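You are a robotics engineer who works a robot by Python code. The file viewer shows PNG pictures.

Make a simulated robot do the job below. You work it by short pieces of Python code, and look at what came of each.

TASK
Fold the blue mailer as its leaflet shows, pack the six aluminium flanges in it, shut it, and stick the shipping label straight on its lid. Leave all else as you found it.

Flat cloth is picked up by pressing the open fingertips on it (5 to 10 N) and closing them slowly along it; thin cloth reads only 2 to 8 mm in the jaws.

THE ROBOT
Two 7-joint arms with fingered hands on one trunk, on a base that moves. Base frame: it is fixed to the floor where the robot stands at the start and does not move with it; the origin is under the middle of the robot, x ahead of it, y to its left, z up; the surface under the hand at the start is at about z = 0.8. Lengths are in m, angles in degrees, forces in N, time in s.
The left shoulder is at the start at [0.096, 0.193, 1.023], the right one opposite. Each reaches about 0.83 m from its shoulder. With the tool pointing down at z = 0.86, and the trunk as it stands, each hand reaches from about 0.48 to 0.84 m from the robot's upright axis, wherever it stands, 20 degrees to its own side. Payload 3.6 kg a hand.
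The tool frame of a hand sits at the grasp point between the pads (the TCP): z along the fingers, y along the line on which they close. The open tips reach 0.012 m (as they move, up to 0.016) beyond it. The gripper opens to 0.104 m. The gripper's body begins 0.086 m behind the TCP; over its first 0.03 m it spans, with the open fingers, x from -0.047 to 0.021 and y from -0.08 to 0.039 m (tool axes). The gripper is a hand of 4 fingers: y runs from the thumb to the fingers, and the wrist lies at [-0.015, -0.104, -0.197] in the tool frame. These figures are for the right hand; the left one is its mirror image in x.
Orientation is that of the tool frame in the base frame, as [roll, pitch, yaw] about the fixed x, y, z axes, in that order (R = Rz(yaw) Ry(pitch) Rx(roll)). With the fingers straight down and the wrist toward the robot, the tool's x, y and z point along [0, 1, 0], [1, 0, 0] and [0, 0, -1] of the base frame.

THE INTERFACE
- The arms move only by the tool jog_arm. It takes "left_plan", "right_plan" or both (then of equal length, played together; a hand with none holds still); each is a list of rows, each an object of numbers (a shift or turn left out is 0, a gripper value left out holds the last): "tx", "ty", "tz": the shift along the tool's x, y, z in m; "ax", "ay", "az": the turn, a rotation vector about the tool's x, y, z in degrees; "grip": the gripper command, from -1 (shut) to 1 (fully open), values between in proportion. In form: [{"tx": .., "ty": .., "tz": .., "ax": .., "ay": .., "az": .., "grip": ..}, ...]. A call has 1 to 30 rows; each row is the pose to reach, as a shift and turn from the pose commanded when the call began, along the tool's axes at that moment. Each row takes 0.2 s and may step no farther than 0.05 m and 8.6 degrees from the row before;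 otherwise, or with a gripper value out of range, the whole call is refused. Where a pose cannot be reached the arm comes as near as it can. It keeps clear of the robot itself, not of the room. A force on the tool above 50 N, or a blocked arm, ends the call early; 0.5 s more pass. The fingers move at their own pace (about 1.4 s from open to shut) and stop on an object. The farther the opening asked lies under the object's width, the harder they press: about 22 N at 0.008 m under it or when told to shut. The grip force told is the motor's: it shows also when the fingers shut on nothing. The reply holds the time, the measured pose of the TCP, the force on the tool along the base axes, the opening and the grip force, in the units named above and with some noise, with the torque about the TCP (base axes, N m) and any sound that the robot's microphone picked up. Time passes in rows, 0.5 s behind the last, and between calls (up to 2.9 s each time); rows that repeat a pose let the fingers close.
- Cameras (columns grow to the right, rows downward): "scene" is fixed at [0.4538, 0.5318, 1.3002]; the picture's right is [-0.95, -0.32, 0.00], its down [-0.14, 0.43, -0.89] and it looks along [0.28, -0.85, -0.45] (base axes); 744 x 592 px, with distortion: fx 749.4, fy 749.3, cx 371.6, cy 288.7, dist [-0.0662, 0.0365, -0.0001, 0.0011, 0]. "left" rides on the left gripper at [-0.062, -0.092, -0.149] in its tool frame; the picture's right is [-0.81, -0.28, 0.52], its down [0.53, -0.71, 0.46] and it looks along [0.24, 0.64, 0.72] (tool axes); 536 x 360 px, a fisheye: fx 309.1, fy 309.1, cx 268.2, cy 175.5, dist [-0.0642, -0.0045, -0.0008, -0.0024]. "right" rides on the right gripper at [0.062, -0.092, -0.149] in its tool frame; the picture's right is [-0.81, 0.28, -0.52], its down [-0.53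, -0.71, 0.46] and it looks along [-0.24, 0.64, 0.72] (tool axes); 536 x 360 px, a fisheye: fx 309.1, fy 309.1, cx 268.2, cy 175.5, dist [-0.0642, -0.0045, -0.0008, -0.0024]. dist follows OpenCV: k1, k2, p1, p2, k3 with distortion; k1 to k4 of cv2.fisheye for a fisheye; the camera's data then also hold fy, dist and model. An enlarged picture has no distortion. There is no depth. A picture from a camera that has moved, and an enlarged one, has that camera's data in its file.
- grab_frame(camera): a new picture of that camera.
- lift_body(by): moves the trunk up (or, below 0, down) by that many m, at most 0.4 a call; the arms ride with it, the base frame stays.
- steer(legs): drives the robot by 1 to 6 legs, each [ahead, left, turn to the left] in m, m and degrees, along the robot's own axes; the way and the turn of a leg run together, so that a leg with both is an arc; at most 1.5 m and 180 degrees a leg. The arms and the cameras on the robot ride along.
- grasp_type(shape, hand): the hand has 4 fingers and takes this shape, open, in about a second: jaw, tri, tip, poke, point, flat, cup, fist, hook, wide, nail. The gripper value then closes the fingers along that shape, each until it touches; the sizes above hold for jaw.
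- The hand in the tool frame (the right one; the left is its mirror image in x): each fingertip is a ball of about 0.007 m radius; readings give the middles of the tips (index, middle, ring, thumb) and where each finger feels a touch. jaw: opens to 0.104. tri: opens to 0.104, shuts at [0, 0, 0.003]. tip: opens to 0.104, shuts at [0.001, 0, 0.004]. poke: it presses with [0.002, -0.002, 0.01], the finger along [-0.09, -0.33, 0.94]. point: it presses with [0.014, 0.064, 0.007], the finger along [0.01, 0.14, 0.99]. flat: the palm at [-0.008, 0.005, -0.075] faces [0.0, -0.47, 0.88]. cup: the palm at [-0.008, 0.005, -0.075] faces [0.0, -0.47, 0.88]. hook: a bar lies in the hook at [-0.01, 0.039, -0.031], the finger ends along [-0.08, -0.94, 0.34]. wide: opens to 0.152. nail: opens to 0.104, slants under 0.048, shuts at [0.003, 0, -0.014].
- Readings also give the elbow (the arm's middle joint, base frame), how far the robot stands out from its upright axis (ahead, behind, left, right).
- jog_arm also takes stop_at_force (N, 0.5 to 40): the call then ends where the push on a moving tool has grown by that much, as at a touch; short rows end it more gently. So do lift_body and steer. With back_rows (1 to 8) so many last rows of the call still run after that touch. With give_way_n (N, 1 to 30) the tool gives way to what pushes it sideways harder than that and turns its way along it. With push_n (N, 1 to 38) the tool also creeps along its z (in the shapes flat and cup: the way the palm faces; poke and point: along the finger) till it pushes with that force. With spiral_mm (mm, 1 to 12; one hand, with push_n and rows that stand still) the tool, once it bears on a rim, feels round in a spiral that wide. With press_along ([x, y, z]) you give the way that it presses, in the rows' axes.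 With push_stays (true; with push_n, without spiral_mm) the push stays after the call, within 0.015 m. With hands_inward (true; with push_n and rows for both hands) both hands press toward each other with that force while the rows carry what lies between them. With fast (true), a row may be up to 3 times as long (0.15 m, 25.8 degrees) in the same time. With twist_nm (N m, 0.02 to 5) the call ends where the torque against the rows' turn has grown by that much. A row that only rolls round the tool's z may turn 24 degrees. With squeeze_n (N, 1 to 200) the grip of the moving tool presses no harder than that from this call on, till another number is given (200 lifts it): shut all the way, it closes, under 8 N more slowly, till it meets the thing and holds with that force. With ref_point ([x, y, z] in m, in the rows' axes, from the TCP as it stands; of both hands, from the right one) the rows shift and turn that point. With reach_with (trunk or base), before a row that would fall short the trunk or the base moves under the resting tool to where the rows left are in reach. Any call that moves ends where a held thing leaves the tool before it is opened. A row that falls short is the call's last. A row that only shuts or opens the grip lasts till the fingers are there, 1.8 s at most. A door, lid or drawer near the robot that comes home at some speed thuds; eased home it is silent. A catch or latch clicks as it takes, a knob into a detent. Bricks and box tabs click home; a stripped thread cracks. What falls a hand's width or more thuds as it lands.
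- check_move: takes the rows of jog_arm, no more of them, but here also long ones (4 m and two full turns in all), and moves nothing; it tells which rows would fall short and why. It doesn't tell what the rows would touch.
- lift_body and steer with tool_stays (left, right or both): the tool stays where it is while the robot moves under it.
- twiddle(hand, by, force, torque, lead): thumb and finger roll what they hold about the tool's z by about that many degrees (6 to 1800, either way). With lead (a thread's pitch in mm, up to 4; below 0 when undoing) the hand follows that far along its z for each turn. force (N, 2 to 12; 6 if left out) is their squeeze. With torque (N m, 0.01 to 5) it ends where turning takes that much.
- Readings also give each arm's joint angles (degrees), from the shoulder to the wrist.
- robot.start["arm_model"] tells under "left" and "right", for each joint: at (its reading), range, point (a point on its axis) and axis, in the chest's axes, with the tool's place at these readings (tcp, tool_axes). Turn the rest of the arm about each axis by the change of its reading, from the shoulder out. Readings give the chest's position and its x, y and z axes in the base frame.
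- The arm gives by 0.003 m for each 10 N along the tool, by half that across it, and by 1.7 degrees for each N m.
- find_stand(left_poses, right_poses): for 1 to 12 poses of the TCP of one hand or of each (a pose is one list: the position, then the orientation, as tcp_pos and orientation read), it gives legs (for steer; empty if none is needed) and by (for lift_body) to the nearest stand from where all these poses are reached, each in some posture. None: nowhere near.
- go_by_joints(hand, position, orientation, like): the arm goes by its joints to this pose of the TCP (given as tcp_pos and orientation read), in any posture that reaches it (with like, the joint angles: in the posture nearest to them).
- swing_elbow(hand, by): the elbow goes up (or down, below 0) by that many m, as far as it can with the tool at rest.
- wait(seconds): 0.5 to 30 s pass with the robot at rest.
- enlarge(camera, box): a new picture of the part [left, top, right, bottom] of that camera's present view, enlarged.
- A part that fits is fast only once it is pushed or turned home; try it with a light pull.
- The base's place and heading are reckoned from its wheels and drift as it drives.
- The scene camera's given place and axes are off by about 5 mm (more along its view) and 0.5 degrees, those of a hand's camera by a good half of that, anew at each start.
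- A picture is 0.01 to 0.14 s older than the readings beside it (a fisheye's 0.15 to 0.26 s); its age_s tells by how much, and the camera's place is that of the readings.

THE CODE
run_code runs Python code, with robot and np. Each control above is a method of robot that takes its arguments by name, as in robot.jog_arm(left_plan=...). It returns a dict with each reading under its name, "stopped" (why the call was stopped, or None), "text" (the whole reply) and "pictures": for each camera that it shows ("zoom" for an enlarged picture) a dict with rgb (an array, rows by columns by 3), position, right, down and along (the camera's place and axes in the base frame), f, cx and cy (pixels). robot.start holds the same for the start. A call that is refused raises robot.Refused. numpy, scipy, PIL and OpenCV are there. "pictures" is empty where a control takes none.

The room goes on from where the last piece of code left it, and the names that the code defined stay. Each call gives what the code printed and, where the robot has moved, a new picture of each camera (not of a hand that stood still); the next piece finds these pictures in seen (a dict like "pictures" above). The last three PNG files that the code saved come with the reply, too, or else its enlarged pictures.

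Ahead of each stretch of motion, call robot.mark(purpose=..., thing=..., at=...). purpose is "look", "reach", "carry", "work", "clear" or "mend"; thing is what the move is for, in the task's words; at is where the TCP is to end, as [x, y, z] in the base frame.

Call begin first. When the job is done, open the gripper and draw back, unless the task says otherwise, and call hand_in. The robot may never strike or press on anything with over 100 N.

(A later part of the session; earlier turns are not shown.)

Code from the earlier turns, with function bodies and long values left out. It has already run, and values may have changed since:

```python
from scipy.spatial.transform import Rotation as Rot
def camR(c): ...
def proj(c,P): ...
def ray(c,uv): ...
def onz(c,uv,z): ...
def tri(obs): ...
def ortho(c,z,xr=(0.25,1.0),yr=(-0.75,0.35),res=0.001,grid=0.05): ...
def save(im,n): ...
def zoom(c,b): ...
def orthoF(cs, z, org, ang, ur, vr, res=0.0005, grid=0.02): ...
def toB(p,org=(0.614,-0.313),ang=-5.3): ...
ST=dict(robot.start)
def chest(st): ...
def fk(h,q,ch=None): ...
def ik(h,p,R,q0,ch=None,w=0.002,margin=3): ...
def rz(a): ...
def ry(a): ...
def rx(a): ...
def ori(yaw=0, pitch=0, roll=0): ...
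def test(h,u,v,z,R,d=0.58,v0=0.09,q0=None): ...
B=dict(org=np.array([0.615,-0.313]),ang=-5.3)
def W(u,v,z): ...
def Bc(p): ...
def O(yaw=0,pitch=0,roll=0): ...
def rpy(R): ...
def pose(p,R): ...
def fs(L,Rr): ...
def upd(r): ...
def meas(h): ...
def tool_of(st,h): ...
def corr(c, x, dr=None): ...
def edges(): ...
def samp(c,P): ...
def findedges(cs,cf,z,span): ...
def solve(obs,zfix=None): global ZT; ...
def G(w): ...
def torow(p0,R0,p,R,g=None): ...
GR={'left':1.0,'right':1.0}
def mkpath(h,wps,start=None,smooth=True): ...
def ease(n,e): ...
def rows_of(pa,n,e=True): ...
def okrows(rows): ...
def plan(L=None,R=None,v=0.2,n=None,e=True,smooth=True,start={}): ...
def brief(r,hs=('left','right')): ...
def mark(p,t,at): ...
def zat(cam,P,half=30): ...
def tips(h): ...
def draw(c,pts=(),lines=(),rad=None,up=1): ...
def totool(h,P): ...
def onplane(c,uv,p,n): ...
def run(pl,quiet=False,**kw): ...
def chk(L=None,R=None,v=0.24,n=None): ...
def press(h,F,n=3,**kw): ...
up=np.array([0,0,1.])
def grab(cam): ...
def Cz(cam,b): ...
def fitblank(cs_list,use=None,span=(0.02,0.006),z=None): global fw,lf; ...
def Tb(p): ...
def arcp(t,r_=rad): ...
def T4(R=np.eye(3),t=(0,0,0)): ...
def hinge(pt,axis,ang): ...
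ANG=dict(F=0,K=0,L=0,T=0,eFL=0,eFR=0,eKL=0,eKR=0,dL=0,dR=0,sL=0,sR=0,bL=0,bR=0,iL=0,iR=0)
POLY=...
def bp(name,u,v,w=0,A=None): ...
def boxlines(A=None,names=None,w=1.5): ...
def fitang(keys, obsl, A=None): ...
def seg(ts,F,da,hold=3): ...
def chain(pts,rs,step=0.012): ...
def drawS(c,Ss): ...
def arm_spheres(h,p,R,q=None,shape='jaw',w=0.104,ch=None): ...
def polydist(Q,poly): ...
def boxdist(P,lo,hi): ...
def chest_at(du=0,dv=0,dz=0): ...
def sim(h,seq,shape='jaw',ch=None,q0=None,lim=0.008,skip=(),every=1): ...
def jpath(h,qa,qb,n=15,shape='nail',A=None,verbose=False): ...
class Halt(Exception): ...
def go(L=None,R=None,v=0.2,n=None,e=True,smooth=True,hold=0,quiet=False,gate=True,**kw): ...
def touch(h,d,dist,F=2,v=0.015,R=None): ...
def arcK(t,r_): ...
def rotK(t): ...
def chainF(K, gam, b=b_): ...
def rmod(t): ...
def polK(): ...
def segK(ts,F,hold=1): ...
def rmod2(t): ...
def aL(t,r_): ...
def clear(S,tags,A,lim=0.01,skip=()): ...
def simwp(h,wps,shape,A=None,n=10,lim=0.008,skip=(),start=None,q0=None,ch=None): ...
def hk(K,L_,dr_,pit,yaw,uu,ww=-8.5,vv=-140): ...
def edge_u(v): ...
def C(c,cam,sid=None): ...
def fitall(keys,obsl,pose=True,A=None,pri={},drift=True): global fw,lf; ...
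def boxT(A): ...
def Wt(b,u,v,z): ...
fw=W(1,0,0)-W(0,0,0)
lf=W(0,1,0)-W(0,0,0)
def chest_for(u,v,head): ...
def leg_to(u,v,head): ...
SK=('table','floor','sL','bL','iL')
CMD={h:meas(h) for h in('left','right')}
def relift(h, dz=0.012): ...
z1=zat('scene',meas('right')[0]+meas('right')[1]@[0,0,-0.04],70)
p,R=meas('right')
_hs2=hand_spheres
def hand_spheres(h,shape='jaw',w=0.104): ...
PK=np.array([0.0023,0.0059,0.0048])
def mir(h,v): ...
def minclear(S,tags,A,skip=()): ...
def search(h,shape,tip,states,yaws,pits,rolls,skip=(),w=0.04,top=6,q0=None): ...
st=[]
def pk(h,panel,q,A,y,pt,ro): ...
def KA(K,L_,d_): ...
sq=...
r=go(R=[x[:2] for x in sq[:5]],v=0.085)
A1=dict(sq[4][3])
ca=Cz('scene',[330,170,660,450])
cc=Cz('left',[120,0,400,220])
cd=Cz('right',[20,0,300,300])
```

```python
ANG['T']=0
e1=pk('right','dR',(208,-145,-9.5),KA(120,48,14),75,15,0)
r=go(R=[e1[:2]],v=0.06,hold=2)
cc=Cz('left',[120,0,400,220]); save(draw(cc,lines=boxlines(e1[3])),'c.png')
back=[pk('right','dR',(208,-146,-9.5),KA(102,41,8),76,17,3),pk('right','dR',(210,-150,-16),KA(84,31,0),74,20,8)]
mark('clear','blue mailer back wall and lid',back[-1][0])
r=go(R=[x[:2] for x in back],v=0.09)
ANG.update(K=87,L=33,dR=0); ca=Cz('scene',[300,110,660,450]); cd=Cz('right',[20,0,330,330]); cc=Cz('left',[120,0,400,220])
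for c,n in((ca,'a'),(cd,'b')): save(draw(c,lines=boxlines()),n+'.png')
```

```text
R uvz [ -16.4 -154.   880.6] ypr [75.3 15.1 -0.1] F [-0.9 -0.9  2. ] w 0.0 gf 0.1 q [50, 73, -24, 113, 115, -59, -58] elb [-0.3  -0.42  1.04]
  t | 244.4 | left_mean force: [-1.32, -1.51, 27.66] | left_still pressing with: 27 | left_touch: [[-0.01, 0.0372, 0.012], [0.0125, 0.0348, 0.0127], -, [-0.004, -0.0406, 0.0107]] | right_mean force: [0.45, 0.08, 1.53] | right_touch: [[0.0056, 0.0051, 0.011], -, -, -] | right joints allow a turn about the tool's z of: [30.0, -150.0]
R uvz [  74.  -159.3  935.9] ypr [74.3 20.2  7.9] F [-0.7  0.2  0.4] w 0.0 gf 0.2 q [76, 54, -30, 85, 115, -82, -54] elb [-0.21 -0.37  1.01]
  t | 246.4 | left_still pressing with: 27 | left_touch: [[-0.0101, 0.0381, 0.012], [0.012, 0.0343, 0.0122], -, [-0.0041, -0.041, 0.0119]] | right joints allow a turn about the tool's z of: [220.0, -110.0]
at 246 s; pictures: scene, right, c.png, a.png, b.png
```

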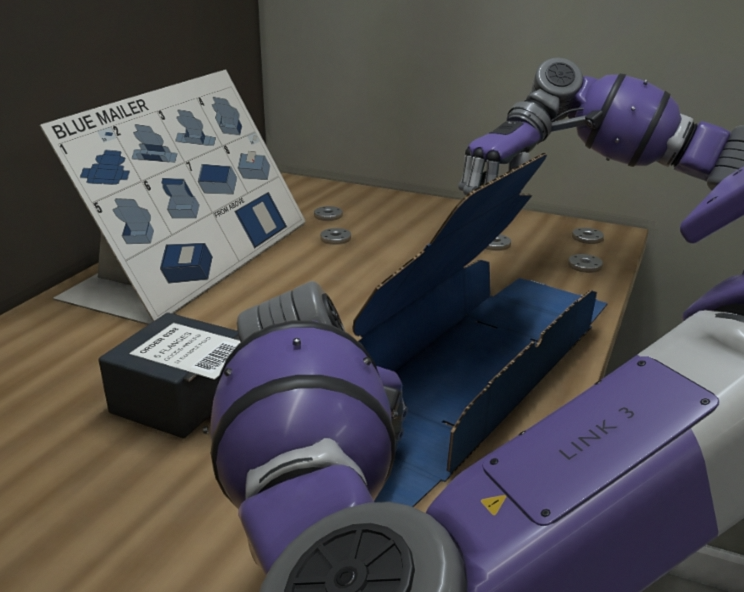

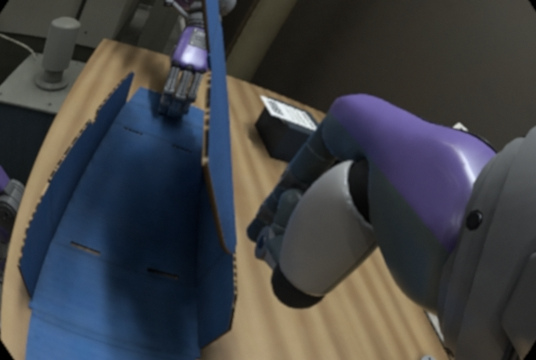

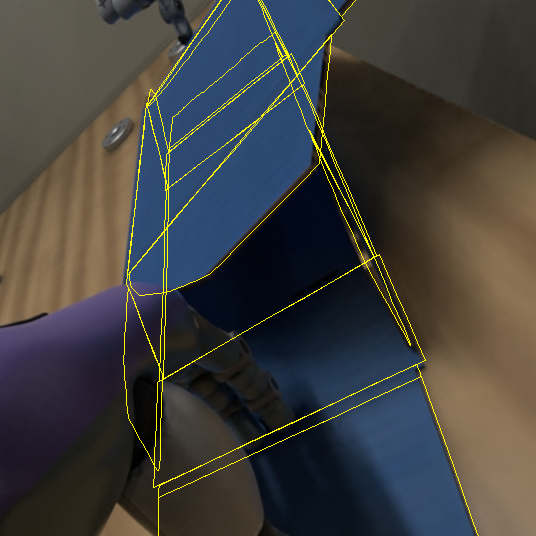

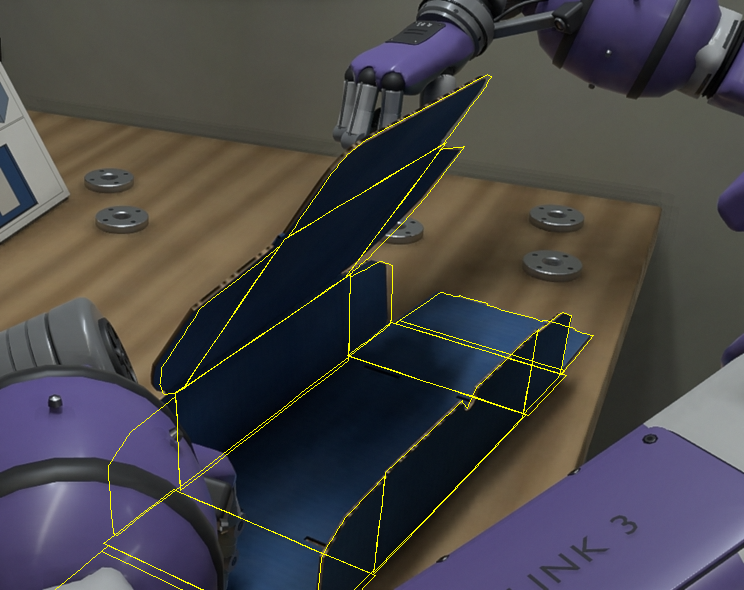

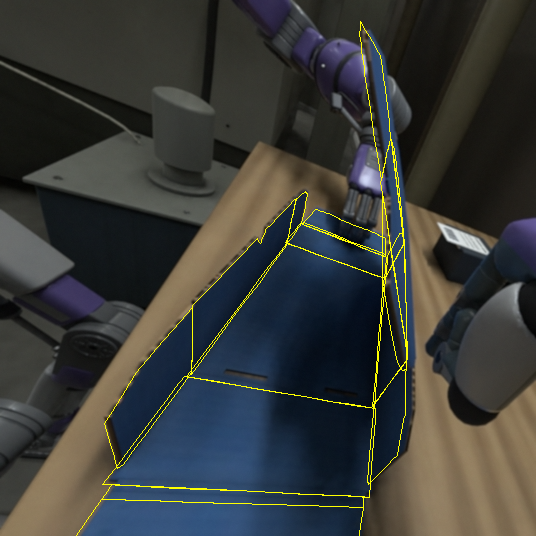

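```python
ANG.update(K=86,L=34)
for e_ in(0,30,60,90,125):
    A=dict(ANG,eKR=e_,K=86 if e_==0 else 90); P=bp('eKR',120,-170,-8.5,A)
    print(e_,Bc(P).round(3),search('right','poke',PK,[(P,A)],(30,45,60,75,90),(10,25,38),(-30,-15,0,15),skip=(('tip','eKR'),),top=6))
for e_ in(0,45,90,125):
    A=dict(ANG,eKR=92,eFR=e_,F=88 if e_==0 else 90); P=bp('eFR',-120,-170,-8.5,A)
    print(e_,Bc(P).round(3),search('right','poke',PK,[(P,A)],(45,60,75,90,105),(0,12,25),(-15,0,15),skip=(('tip','eFR'),),top=6))
```

```text
0 [ 0.088 -0.17   0.844] [(1, 90, 38, 15, 'index/eKR'), (1, 90, 25, 15, 'index/eKR'), (1, 90, 10, 15, 'index/eKR'), (1, 75, 10, 15, 'index/eKR'), (1, 60, 10, 15, 'index/eKR'), (1, 45, 10, 15, 'index/eKR')]
30 [ 0.056 -0.167  0.845] [(3, 90, 38, 15, 'index/eKR'), (2, 90, 25, 15, 'index/eKR'), (2, 75, 38, 15, 'index/eKR'), (2, 75, 25, 15, 'index/eKR'), (2, 30, 10, 15, 'index/eKR'), (1, 90, 38, 0, 'index/eKR')]
60 [ 0.033 -0.15   0.845] [(3, 75, 38, 15, 'index/eKR'), (3, 60, 38, 15, 'index/eKR'), (2, 90, 38, 15, 'curl/dR'), (2, 75, 38, 0, 'index/eKR'), (2, 45, 38, 15, 'index/eKR'), (1, 90, 38, 0, 'curl/dR')]
90 [ 0.021 -0.124  0.845] [(3, 45, 38, 15, 'index/eKR'), (3, 30, 38, 15, 'index/eKR'), (2, 90, 38, -30, 'index/eKR'), (2, 75, 38, -15, 'index/eKR'), (2, 45, 38, 0, 'index/eKR'), (1, 90, 25, -30, 'index/eKR')]
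125 [ 0.026 -0.09   0.845] [(4, 90, 38, -30, 'index/eKR'), (4, 75, 38, -30, 'index/eKR'), (3, 90, 25, -30, 'index/eKR'), (3, 60, 38, -15, 'index/eKR'), (3, 45, 38, 0, 'index/eKR'), (3, 30, 38, 15, 'index/eKR')]
0 [-0.086 -0.17   0.844] [(3, 105, 0, -15, 'index/eFR'), (3, 75, 25, -15, 'index/eFR'), (3, 60, 25, -15, 'index/eFR'), (2, 105, 25, -15, 'index/eFR'), (2, 105, 12, -15, 'index/eFR'), (2, 90, 25, -15, 'index/eFR')]
45 [-0.043 -0.16   0.845] [(3, 105, 25, -15, 'index/eFR'), (3, 90, 25, -15, 'index/eFR'), (2, 105, 12, -15, 'index/eFR'), (2, 90, 12, -15, 'index/eFR'), (2, 75, 25, 0, 'index/eFR'), (2, 75, 25, -15, 'index/eFR')]
90 [-0.021 -0.124  0.845] [(2, 105, 25, -15, 'index/eFR'), (2, 75, 25, 15, 'index/eFR'), (2, 60, 25, 15, 'index/eFR'), (2, 45, 25, 15, 'index/eFR'), (1, 90, 25, 0, 'index/eFR'), (1, 90, 25, -15, 'index/eFR')]
125 [-0.026 -0.09   0.845] [(2, 75, 25, 15, 'index/eFR'), (2, 60, 25, 15, 'index/eFR'), (2, 45, 25, 15, 'index/eFR'), (1, 90, 25, 0, 'index/eFR'), (1, 60, 12, 15, 'index/eFR'), (1, 45, 12, 15, 'index/eFR')]
at 246 s; pictures: none, as the robot has not moved
```

```python
def ear(h,which,e_,y,pt,ro,w=-8.5,s=170,uf=120):
    sg=1 if h=='left' else -1; n='e'+which+('L' if sg>0 else 'R'); A=dict(ANG); A[n]=e_
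    if e_>15: A[which]=max(A[which],89.5)
    return pk(h,n,(uf if which=='K' else -uf,sg*s,w),A,-sg*y,pt,-sg*ro)
def pkw(h,u,v,z,y,pt,ro): R=O(y,pt,ro); return (W(u,v,z)-R@mir(h,PK),R,0.0,ANG)
sq=[pkw('right',0.098,-0.185,0.895,78,21,11),ear('right','K',0,80,22,12,w=-17),ear('right','K',15,78,25,11),ear('right','K',40,73,29,7),ear('right','K',65,68,30,-3),ear('right','K',92,65,30,-15),ear('right','K',110,63,30,-20),ear('right','K',125,62,30,-22)]
q=sim('right',sq,'poke',lim=0.008,skip=('tip',))
mark('work','blue mailer back right ear',sq[-1][0])
r=go(R=[x[:2] for x in sq],v=0.1,hold=1)
cd=zat('scene',W(0.03,-0.1,0.85),60); save(draw(cd,lines=boxlines(sq[-1][3],['eKR','K','floor'])),'a.png')
bk=[ear('right','K',100,64,29,-17),ear('right','K',80,68,26,-12,w=-16)]
r=go(R=[x[:2] for x in bk],v=0.1)
ANG['eKR']=92
cd=zat('scene',W(0.03,-0.1,0.85),60); save(draw(cd,lines=boxlines(ANG,['eKR','K','floor'])),'b.png')
cd=zat('right',W(0.03,-0.11,0.83),70); save(draw(cd,lines=boxlines(ANG,['eKR','K','floor'])),'c.png')
```

```text
0 [ 100. -193.  897.]  [83, 46, -33, 62, 114, -94, -69] {}
1 [  98. -178.  845.]  [80, 42, -35, 56, 112, -93, -76] {'thumb/eKR': 7}
2 [  75. -178.  846.]  [72, 47, -30, 67, 117, -88, -74] {'index/eKR': 0}
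3 [  48. -170.  846.]  [56, 54, -22, 83, 122, -74, -73] {'index/eKR': 1, 'palm/dR': 5, 'index/dR': 0}
4 [  29. -154.  847.]  [36, 60, -12, 103, 119, -53, -71] {'index/eKR': 0, 'palm/dR': -4, 'curl/dR': -2}
5 [  19. -129.  847.]  [22, 63, -7, 119, 104, -31, -64] {'index/eKR': 1, 'palm/dR': 2, 'curl/dR': 5}
6 [  19. -111.  847.]  [20, 58, -7, 125, 81, -27, -48] {'index/eKR': 1}
7 [ 23. -97. 847.]  [21, 52, -7, 127, 69, -30, -40] {'index/eKR': 2, 'palm/dR': 8}
R uvz [  23.  -104.7  849.5] ypr [ 61.6  31.3 -21.2] F [  2.1 -21.1   4. ] w 0.0 gf 0.0 q [28, 69, -22, 126, 65, -13, -27] elb [-0.34 -0.41  1.  ]
  t | 251.2 | left_still pressing with: 27 | left_touch: [[-0.0095, 0.0496, 0.0094], [0.0072, 0.0318, 0.0108], -, [-0.0063, -0.0384, 0.0127]] | right_touch: [[0.0118, 0.0216, -0.0414], [-0.0066, 0.0348, -0.0269], -, -] | right joints allow a turn about the tool's z of: [60.0, 0.0]
R uvz [  22.6 -147.1  846.3] ypr [ 68.2  26.4 -11.9] F [ 0.2  0.3 -0.1] w 0.0 gf 0.1 q [32, 69, -16, 113, 115, -36, -70] elb [-0.34 -0.42  1.01]
  t | 253.2 | left_still pressing with: 27 | left_touch: [[-0.01, 0.0355, 0.0116], [0.0088, 0.0364, 0.0117], -, [-0.0043, -0.0387, 0.0114]] | right joints allow a turn about the tool's z of: [20.0, -160.0]
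at 253 s; pictures: scene, right, a.png, b.png, c.png
```

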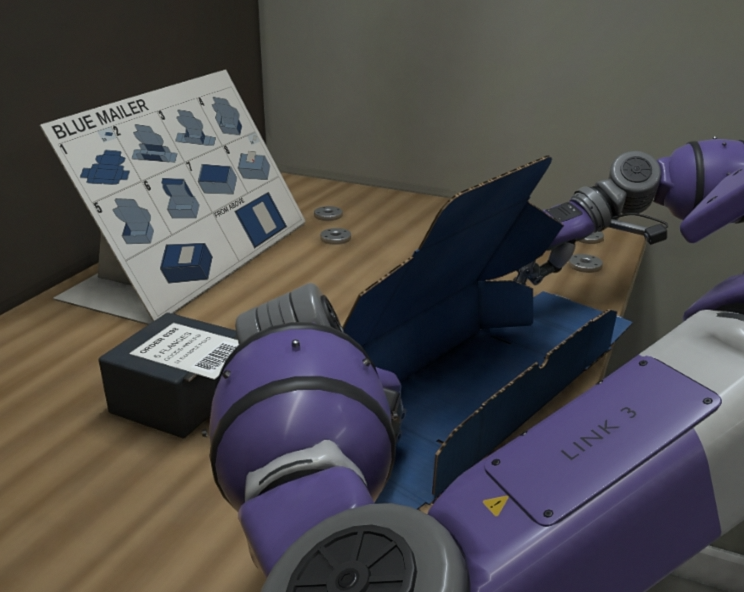

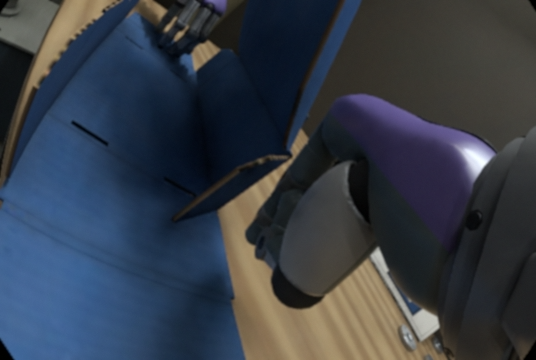

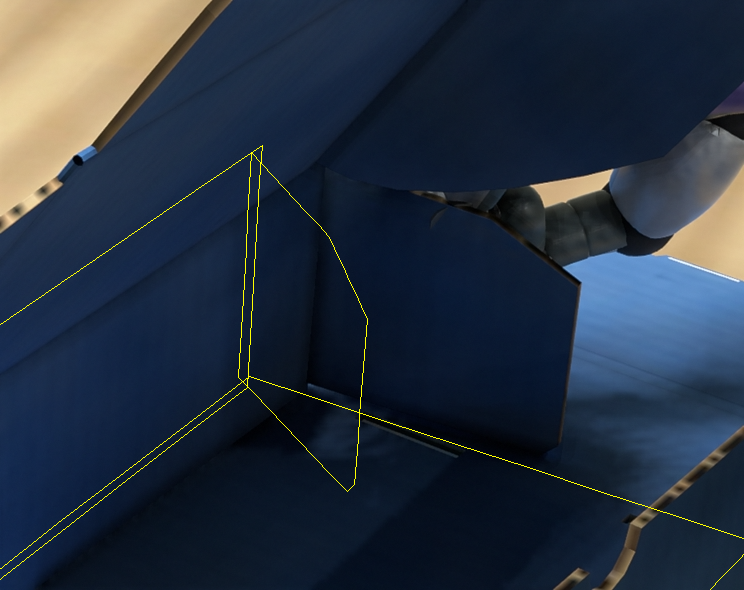

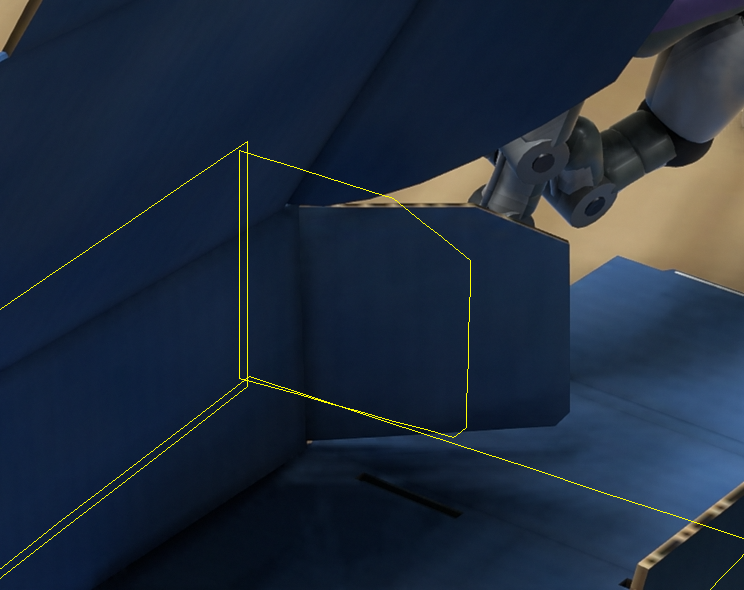

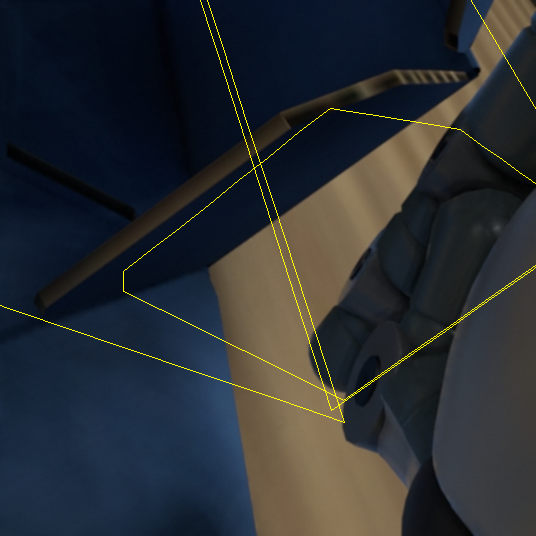

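```python
ca=Cz('scene',[330,130,680,480]); cd=Cz('right',[0,0,320,330]); cc=Cz('left',[120,20,450,350])
for c,n in((ca,'a'),(cd,'b'),(cc,'c')): save(c['rgb'],n+'.png')
brief(r)
```

```text
L uvz [-13.9 232.2 813.9] ypr [-80.1   0.3   0.4] F [-1.7  3.6 27.4] w 0.0549 gf 0.0 q [75, 62, -56, 114, 92, -60, -41] elb [-0.24  0.52  1.02]
R uvz [  22.6 -147.1  846.3] ypr [ 68.2  26.4 -11.9] F [ 0.2  0.3 -0.1] w 0.0 gf 0.1 q [32, 69, -16, 113, 115, -36, -70] elb [-0.34 -0.42  1.01]
  t | 253.2 | left_still pressing with: 27 | left_touch: [[-0.01, 0.0355, 0.0116], [0.0088, 0.0364, 0.0117], -, [-0.0043, -0.0387, 0.0114]] | right joints allow a turn about the tool's z of: [20.0, -160.0]
at 253 s; pictures: a.png, b.png, c.png
```

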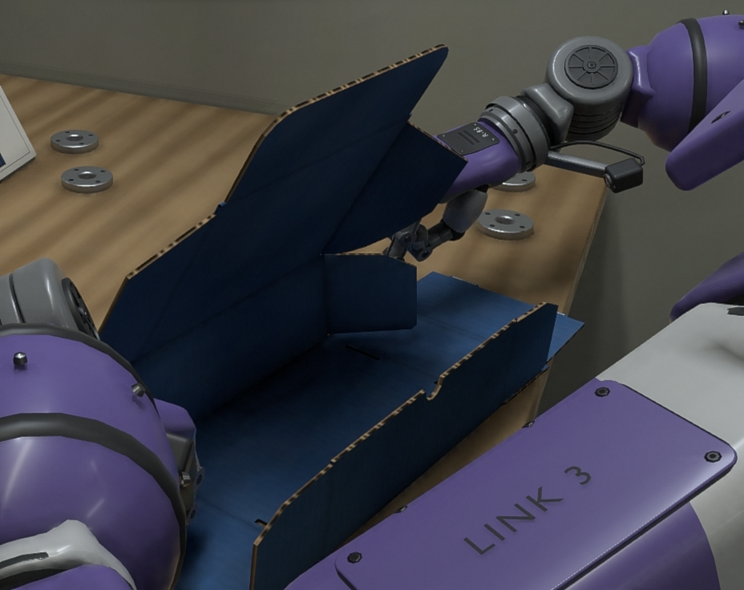

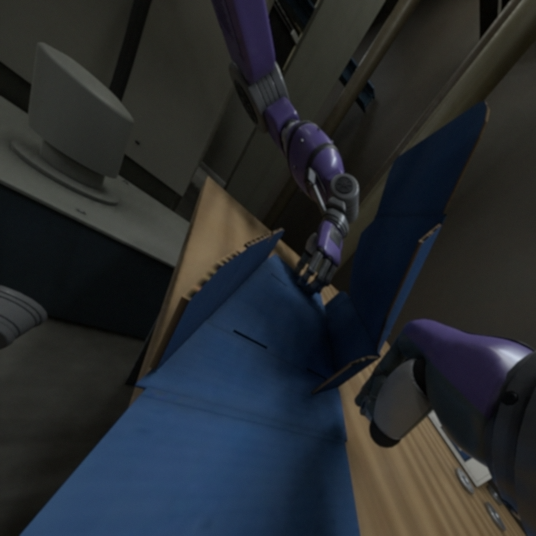

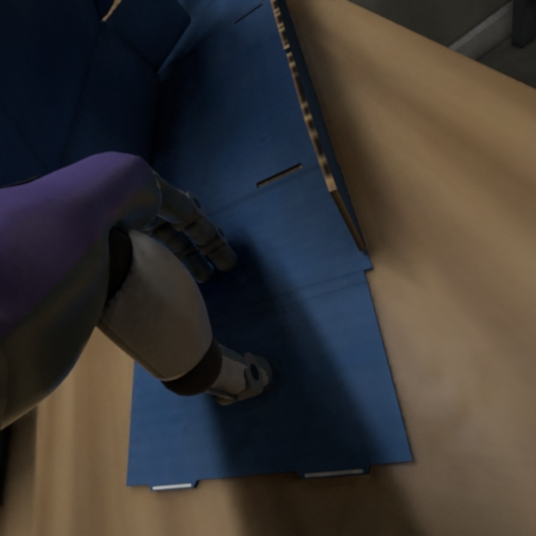

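```python
ANG.update(eKR=70,dR=35,K=84)
ob=[(ca,(584,323),'iR',(-70.5,-272.3,1.5)),(ca,(433,272),'iR',(70.5,-272.3,1.5)),(ca,(416,265),'eKR',(133,-186.7,1.5)),(ca,(416,324),'eKR',(83,-186.7,1.5)),(ca,(467,161),'dR',(270,-172,0)),(ca,(129,276),'dL',(270,172,0)),(ca,(221,205),'L',(298,107,0)),(ca,(324,253),'K',(151.5,-115,1.5)),(ca,(420,391),'F',(-151,11,0)),(ca,(255,545),'eFL',(-133,186.7,0)),
(cc,(412,461),'iL',(-70.5,272.3,1.5)),(cc,(127,485),'iL',(70.5,272.3,1.5)),(cc,(373,266),'sL',(-77.5,193,1.5)),(cc,(257,184),'floor',(-24.5,111.5,1.5)),(cc,(302,165),'floor',(-55.5,111.5,1.5)),
(cd,(234,331),'floor',(-55.5,-111.5,1.5)),(cd,(267,347),'floor',(-24.5,-111.5,1.5)),(cd,(137,384),'sR',(-77.5,-193,1.5)),(cd,(346,441),'sR',(77.5,-193,1.5))]
B['ang']-=6; B['org']=B['org']+lf[:2]*0.03-fw[:2]*0.02
fitall(['K','L','eKR','dR','F'],ob,drift=False)
for c,n in((ca,'a'),(cd,'b'),(cc,'c')): save(draw(c,lines=boxlines()),n+'.png')
print('robot',Bc(np.r_[ST['robot x, y, heading'][:2],0]),ST['robot x, y, heading'][2]-B['ang']); brief(r)
for q in[(-76,-118),(-76,118),(76,-118),(76,118)]: print(Tb(bp('floor',*q)).round(3))
print(Tb(bp('iR',-70,-272)).round(3))
```

```text
{'K': 82.8, 'L': 34.0, 'eKR': 44.5, 'dR': 36.4, 'F': 91.0} pose [ 0.5683 -0.2149] -23.64 soff [-0.0017 -0.0059 -0.0095] res mm [3.5 2.6 0.8 0.5 0.1 1.1 2.6 1.6 0.7 0.7 1.9 2.1 0.6 0.1 1.  2.2 3.5 1.3 2.1]
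robot [-0.416  -0.0059  0.    ] 5.240112858960501
L uvz [ -8.  200.2 813.9] ypr [-74.9   0.3   0.4] F [-2.1  3.5 27.4] w 0.0549 gf 0.0 q [75, 62, -56, 114, 92, -60, -41] elb [-0.26  0.47  1.02]
R uvz [  63.2 -174.2  846.3] ypr [ 73.5  26.4 -11.9] F [ 0.2  0.3 -0.1] w 0.0 gf 0.1 q [32, 69, -16, 113, 115, -36, -70] elb [-0.27 -0.47  1.01]
  t | 253.2 | left_still pressing with: 27 | left_touch: [[-0.01, 0.0355, 0.0116], [0.0088, 0.0364, 0.0117], -, [-0.0043, -0.0387, 0.0114]] | right joints allow a turn about the tool's z of: [20.0, -160.0]
[-0.168  0.006  0.801]
[-0.093  0.23   0.801]
[-0.023 -0.042  0.801]
[0.051 0.182 0.801]
[-0.21  -0.142  0.801]
at 253 s; pictures: a.png, b.png, c.png
```

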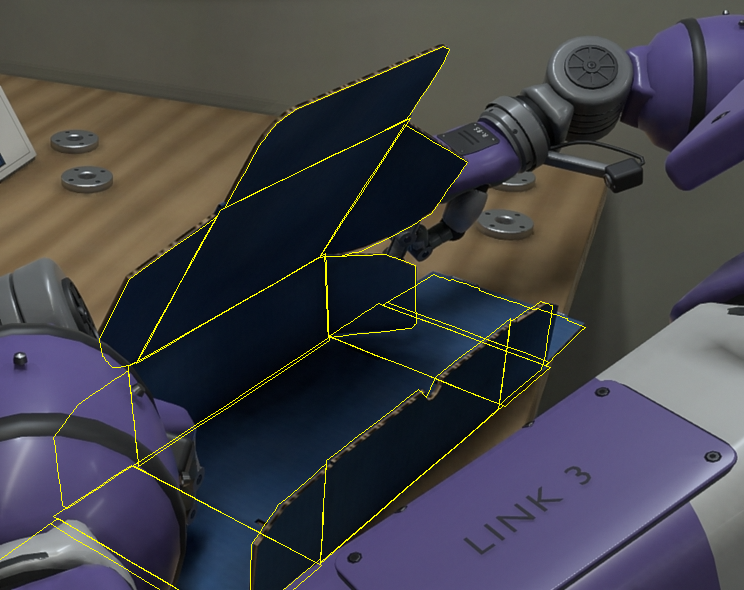

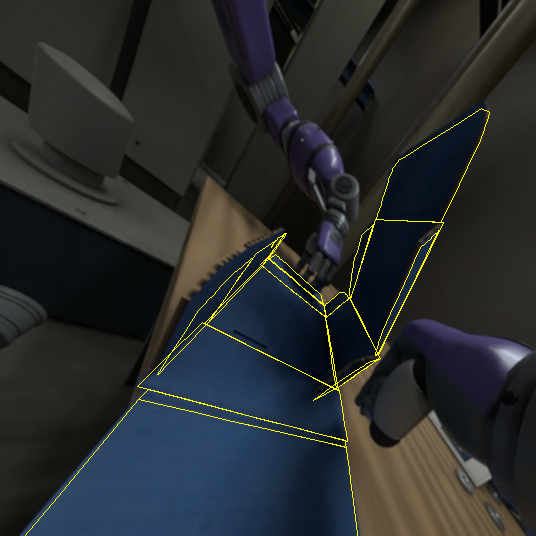

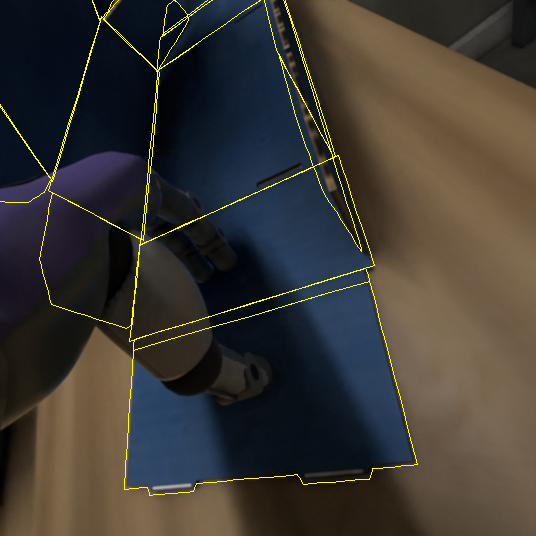

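```python
ANG.update(F=88.5)
_hs3=hand_spheres
def hand_spheres(h,shape='jaw',w=0.104):
    S,tags=_hs3('right',shape,w)
    if shape=='poke':
        c=chain([(-.009,.005,-.026),(-.010,.033,-.029),(-.011,.030,-.078)],[.007,.008,.011],0.007)+chain([(-.027,.0,-.033),(-.029,.029,-.034),(-.032,.03,-.08)],[.007,.008,.011],0.007)
        S=np.vstack([S,c]); tags=tags+['curl']*len(c)
    if h=='left': S=S.copy(); S[:,0]*=-1
    return S,tags
def simseq(h,seq,shape,skip=(),lim=0.008,sub=3,start=None,q0=None,ch=None,A0=None,w0=None,verbose=True):
    # seq of (p,R,w,A); follows the same smooth path as go(); box angles interpolated
    st=start or CMD[h]; g0=GR[h]
    pa=mkpath(h,[(x[0],x[1]) for x in seq],st); P=np.array([st[0]]+[x[0] for x in seq]); rot=Rot.from_matrix(np.array([st[1]]+[x[1] for x in seq]))
    sg=np.maximum(np.maximum(np.linalg.norm(np.diff(P,axis=0),axis=1),np.degrees((rot[:-1].inv()*rot[1:]).magnitude())*0.05/8.6),1e-4); s=np.r_[0,np.cumsum(sg)]
    As=[A0 or ANG]+[x[3] for x in seq]; ws=[(g0+1)*.052 if w0 is None else w0]+[x[2] for x in seq]
    q=np.array(ST[h+'_joint angles'] if q0 is None else q0,float); worst={}; em=0
    for i in range(len(seq)):
        k=max(sub,int(sg[i]/0.02))
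        for t in np.linspace(0,1,k+1)[1:]:
            s_=min(s[i]+t*sg[i],pa['L']-1e-9); p=pa['fp'](np.array([s_]))[0]; R=pa['fr'](s_).as_matrix(); A={kk:As[i][kk]+(As[i+1][kk]-As[i][kk])*t for kk in ANG}
            q,e,ea=ik(h,p,R,q,ch); em=max(em,e); S,tags=arm_spheres(h,p,R,q,shape,ws[i]+(ws[i+1]-ws[i])*t,ch)
            for kk,v in clear(S,tags,A,lim,skip).items():
                if v<worst.get(kk,(999,))[0]: worst[kk]=(v,round(i+t,1))
    if verbose: print(h,'ikerr %.4f'%em,q.round(0).astype(int).tolist(),{k:(v[0],float(v[1])) for k,v in worst.items()})
    return q,worst,em
CMD={h:meas(h) for h in('left','right')}
# retreat of the right hand, lift of the left
rr=[pkw('right',0.062,-0.225,0.862,72,25,-8),pkw('right',0.01,-0.255,0.96,65,28,-5)]
simseq('right',rr,'poke',lim=0.012)
ch=chest_for(-0.475,0.01,0); print(leg_to(-0.475,0.01,0),Tb(W(-0.475,0.01,0)))
Rh=O(0,0,-63); ph=bp('K',128,116,0)
sl=[(ph+lf*0.10+up*0.04,Rh,0.056,ANG),(ph+lf*0.04+up*0.018,Rh,0.056,ANG),(ph,Rh,0.056,ANG),(ph,Rh,0.004,ANG)]
simseq('left',sl,'jaw',start=(W(-0.02,0.27,0.87),O(-60,0,-10)),ch=ch,lim=0.012)
def LA(L_,T_): return dict(ANG,L=L_,T=T_)
sr=[pk('right','T',(345,55,25),LA(34,0),60,35,-12),pk('right','T',(343,58,8.5),LA(34,0),60,35,-12),pk('right','T',(343,58,8.5),LA(5,-6),58,28,-8),pk('right','T',(343,58,8.5),LA(-20,-7),54,22,0),pk('right','T',(343,58,8.5),LA(-42,-7),50,15,0)]
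simseq('right',sr,'poke',start=pkw('right',-0.06,-0.15,1.02,65,32,-10)[:2],ch=ch,lim=0.012,skip=(('tip','T'),))
for x in sr: print(Bc(x[0]).round(3)); sim('left',[(ph,Rh,0.004,x[3])],'jaw',ch=ch,lim=0.015,skip=('K','eKL'))
```

```text
right ikerr 0.0000 [-4, 64, 44, 120, 122, -59, -57] {}
[-0.05824010321468969, 0.018569531636968128, -5.240112858960501] [-0.5062  0.2528  0.    ]
left ikerr 0.0000 [75, 56, -65, 97, 111, -16, 22] {'index/K': (0, 4.0), 'middle/K': (2, 4.0), 'thumb/K': (0, 4.0), 'index/eKL': (1, 4.0), 'middle/eKL': (2, 4.0), 'thumb/eKL': (0, 4.0), 'ring/K': (10, 4.0), 'ring/eKL': (4, 4.0)}
right ikerr 0.0199 [101, 3, -31, 58, 53, -71, -20] {'curl/T': (-7, 2.0), 'index/T': (-3, 2.0)}
[-0.027  0.048  1.038]
0 [ 83. 116. 852.]  [70, 54, -58, 97, 106, -19, 26] {'index/L': 12, 'index/dL': 13}
[-0.011  0.051  1.044]
0 [ 83. 116. 852.]  [70, 54, -58, 97, 106, -19, 26] {'index/L': 12, 'index/dL': 13}
[0.086 0.051 1.07 ]
0 [ 83. 116. 852.]  [70, 54, -58, 97, 106, -19, 26] {'index/L': 12, 'index/dL': 12}
[0.168 0.051 1.05 ]
0 [ 83. 116. 852.]  [70, 54, -58, 97, 106, -19, 26] {'index/L': 12, 'index/dL': 10}
[0.226 0.051 1.007]
0 [ 83. 116. 852.]  [70, 54, -58, 97, 106, -19, 26] {'index/L': 12, 'index/dL': 5}
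at 253 s; pictures: none, as the robot has not moved
```

```python
import inspect, time
print(ANG)
c=Cz('scene',[0,0,744,592])
save(draw(c,[],boxlines(ANG)),'a.png')
```

```text
{'F': 88.5, 'K': 82.80889694209235, 'L': 34.00663024832442, 'T': 0, 'eFL': 0, 'eFR': 0, 'eKL': 0, 'eKR': 44.47286446241592, 'dL': 0, 'dR': 36.422352657343694, 'sL': 0, 'sR': 0, 'bL': 0, 'bR': 0, 'iL': 0, 'iR': 0}
at 253 s; pictures: a.png
```

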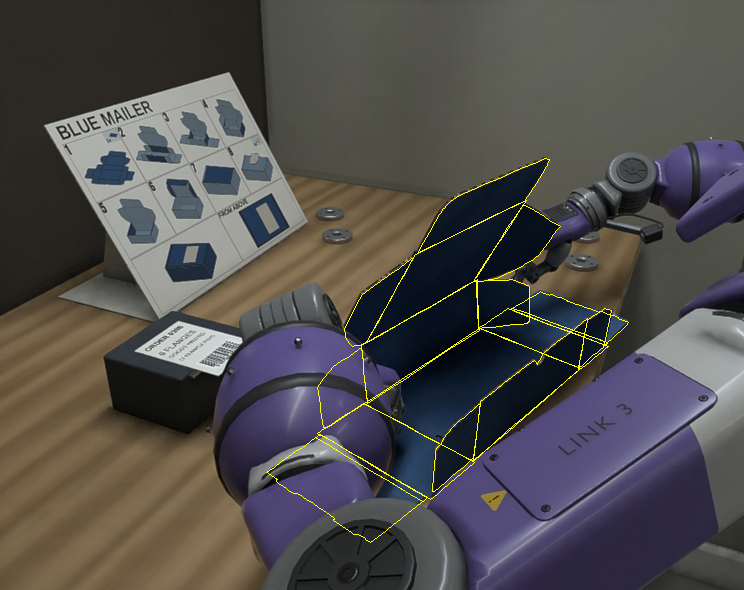

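```python
        
cl=grab('left'); cr=grab('right')
save(draw(cl,[],boxlines(ANG),up=2),'l.png'); save(draw(cr,[],boxlines(ANG),up=2),'r.png')
```

```text
at 253 s; pictures: l.png, r.png
```

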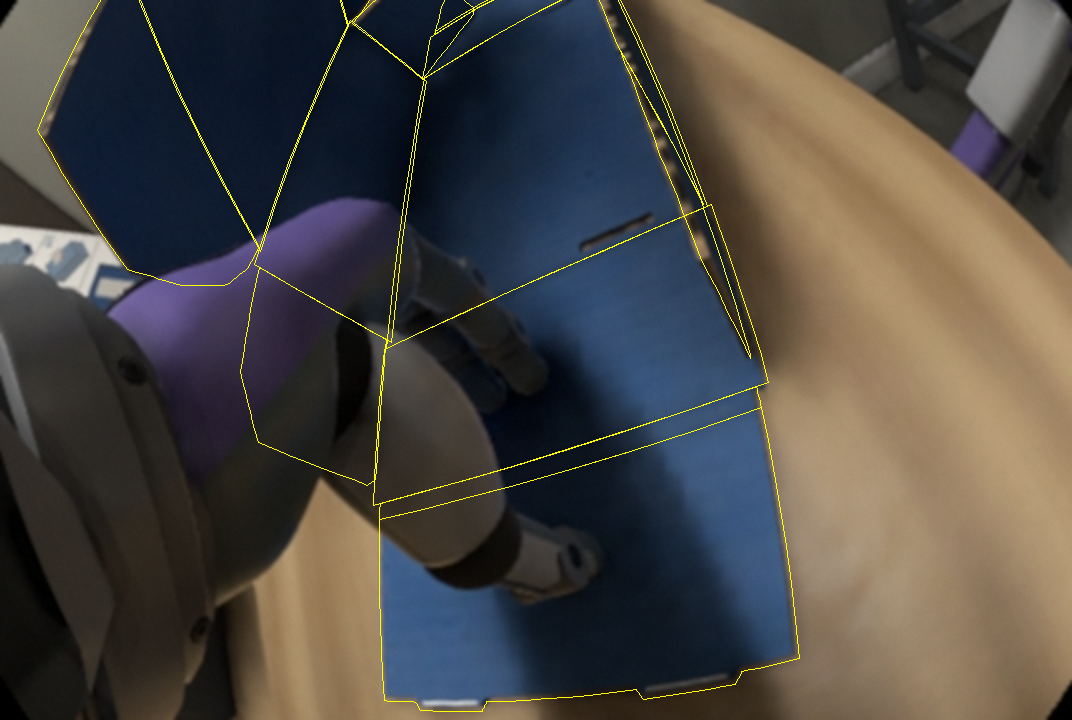

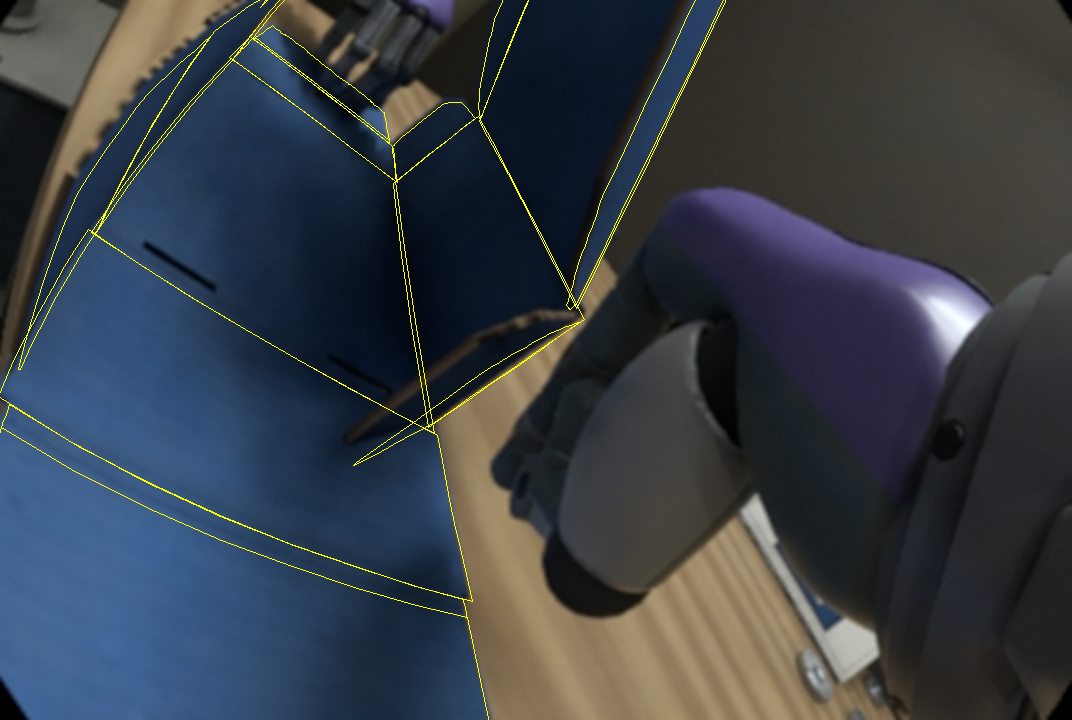

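```python
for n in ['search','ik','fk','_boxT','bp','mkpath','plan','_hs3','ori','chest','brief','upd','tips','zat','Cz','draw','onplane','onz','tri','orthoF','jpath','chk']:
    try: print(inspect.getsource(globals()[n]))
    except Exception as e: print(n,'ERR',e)
for k,v in POLY.items(): print(k,(np.array(v)*1000).round(1).tolist())
print(ST['text'])
print([ (j['range']) for j in robot.start['arm_model']['right']['joints']] if 'joints' in robot.start['arm_model']['right'] else robot.start['arm_model']['right'])
```

```text
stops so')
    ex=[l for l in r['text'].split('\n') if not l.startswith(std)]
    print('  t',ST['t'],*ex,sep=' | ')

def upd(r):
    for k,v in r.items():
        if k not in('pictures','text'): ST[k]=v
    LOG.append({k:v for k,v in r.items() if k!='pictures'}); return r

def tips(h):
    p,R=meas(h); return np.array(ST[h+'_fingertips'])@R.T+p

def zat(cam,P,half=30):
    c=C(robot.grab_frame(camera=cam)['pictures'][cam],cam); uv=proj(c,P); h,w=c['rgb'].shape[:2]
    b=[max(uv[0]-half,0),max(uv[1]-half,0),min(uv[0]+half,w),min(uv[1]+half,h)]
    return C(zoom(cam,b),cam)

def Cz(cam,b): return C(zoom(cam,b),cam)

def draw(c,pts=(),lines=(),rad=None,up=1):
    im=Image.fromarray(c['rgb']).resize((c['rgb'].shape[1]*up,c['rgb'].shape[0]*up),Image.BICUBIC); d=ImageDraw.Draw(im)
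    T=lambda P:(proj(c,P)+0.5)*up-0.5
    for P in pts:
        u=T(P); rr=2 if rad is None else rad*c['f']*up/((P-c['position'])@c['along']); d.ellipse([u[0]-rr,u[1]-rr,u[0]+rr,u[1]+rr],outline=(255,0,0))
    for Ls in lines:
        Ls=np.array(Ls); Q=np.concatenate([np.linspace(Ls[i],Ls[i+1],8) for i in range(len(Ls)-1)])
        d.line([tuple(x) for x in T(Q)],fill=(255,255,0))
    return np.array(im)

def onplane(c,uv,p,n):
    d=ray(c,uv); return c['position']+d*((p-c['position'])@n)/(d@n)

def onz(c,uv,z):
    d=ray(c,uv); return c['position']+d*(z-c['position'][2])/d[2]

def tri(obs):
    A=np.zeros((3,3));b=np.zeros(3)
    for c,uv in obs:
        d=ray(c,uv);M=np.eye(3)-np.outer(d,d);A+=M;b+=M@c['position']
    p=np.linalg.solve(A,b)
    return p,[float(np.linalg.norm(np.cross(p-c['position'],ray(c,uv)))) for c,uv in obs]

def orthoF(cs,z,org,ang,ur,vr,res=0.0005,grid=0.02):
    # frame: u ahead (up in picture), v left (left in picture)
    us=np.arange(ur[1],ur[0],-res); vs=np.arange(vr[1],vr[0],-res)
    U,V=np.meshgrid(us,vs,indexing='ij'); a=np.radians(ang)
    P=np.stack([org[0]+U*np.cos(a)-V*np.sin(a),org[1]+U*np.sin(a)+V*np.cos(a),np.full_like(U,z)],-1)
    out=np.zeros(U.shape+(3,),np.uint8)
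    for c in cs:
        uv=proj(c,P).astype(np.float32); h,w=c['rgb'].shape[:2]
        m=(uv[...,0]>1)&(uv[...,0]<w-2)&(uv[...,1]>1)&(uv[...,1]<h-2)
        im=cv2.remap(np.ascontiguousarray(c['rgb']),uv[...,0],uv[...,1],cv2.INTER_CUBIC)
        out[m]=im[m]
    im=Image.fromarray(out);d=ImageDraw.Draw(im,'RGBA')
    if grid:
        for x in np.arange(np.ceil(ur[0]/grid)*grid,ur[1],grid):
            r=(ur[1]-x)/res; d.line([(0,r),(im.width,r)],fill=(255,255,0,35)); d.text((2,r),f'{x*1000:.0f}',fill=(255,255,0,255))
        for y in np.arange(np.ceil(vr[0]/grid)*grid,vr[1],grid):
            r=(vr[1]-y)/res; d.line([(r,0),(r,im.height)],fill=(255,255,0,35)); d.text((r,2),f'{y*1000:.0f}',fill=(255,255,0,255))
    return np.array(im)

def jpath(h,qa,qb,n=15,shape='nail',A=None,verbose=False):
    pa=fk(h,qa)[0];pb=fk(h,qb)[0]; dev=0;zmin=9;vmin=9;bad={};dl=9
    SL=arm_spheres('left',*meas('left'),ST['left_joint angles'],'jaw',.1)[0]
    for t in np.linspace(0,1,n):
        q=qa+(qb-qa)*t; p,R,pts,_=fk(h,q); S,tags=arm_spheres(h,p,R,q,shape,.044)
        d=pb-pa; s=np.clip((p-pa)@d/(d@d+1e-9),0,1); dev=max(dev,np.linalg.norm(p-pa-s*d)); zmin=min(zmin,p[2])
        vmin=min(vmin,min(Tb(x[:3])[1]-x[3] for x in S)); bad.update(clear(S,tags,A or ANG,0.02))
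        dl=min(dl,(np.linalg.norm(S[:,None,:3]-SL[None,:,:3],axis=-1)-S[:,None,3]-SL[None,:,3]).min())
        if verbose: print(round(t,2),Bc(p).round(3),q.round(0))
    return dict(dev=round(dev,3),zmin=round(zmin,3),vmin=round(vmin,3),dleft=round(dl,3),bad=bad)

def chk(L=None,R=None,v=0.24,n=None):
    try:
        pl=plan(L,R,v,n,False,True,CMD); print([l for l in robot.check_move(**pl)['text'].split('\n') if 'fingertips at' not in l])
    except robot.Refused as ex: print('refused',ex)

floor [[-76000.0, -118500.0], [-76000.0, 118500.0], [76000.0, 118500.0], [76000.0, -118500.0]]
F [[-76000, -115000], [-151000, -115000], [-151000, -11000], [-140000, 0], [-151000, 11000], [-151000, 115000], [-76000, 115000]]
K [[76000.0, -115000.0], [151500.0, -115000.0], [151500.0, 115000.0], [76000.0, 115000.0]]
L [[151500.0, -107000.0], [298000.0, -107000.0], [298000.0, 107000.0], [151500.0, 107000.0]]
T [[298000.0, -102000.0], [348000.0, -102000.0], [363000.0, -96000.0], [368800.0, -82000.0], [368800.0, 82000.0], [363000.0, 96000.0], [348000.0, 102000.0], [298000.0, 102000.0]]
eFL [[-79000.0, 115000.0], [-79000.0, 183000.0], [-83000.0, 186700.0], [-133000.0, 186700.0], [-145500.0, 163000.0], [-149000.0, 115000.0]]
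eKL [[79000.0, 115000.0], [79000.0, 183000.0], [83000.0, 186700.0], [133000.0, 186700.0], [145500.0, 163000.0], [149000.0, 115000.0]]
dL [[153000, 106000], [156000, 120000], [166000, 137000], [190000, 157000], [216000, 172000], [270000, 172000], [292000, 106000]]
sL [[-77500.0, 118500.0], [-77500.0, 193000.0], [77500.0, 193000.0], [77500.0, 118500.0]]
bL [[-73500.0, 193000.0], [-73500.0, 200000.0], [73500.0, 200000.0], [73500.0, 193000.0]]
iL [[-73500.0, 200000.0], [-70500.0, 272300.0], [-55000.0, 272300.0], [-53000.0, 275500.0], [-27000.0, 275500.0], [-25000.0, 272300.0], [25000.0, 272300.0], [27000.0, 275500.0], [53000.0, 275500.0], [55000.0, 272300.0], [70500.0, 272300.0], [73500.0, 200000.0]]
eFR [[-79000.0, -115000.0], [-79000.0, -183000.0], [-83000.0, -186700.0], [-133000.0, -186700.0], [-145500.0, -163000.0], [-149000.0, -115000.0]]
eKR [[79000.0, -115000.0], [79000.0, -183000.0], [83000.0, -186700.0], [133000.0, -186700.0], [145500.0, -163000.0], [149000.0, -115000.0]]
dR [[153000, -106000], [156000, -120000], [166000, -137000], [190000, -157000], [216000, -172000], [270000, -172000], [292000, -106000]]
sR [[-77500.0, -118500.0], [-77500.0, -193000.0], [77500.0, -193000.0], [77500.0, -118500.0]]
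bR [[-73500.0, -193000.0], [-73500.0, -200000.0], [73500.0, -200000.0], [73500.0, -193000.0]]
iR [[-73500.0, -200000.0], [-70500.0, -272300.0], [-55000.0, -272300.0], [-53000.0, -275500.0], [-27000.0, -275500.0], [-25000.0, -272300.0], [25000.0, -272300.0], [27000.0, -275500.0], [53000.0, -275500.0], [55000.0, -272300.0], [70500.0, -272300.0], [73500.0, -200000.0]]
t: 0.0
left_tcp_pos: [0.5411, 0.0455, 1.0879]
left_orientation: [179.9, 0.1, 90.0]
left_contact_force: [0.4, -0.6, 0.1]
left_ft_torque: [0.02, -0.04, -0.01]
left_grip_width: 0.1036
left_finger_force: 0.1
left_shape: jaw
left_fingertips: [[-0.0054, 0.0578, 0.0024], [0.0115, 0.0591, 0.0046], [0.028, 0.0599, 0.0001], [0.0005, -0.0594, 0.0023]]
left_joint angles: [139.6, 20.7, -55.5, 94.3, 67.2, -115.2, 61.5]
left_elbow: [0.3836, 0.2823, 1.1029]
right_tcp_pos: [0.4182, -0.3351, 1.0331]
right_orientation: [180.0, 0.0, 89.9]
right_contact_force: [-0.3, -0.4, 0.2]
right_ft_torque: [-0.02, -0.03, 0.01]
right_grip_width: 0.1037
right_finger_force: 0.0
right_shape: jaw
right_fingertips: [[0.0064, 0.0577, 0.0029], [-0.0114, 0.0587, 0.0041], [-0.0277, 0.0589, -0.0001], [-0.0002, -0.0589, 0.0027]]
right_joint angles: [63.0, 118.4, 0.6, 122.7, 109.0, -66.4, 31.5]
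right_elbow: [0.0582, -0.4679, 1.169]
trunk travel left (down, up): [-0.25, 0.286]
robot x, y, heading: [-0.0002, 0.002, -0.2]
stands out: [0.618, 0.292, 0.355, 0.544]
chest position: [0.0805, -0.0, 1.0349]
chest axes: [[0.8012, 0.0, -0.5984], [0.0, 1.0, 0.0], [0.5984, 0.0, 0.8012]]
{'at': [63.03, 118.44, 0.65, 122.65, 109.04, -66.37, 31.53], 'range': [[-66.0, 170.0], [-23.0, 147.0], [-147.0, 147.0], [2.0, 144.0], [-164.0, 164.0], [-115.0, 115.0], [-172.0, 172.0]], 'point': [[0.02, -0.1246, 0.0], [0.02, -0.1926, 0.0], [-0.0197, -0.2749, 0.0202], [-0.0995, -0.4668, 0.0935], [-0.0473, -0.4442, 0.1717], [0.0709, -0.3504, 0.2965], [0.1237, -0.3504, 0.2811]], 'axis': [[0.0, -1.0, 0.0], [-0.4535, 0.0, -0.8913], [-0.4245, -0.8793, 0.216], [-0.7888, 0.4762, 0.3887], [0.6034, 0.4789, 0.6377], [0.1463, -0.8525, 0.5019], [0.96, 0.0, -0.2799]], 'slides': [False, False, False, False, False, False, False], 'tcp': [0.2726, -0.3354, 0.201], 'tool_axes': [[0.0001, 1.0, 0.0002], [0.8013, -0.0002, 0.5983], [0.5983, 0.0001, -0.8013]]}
at 253 s; pictures: none, as the robot has not moved
```

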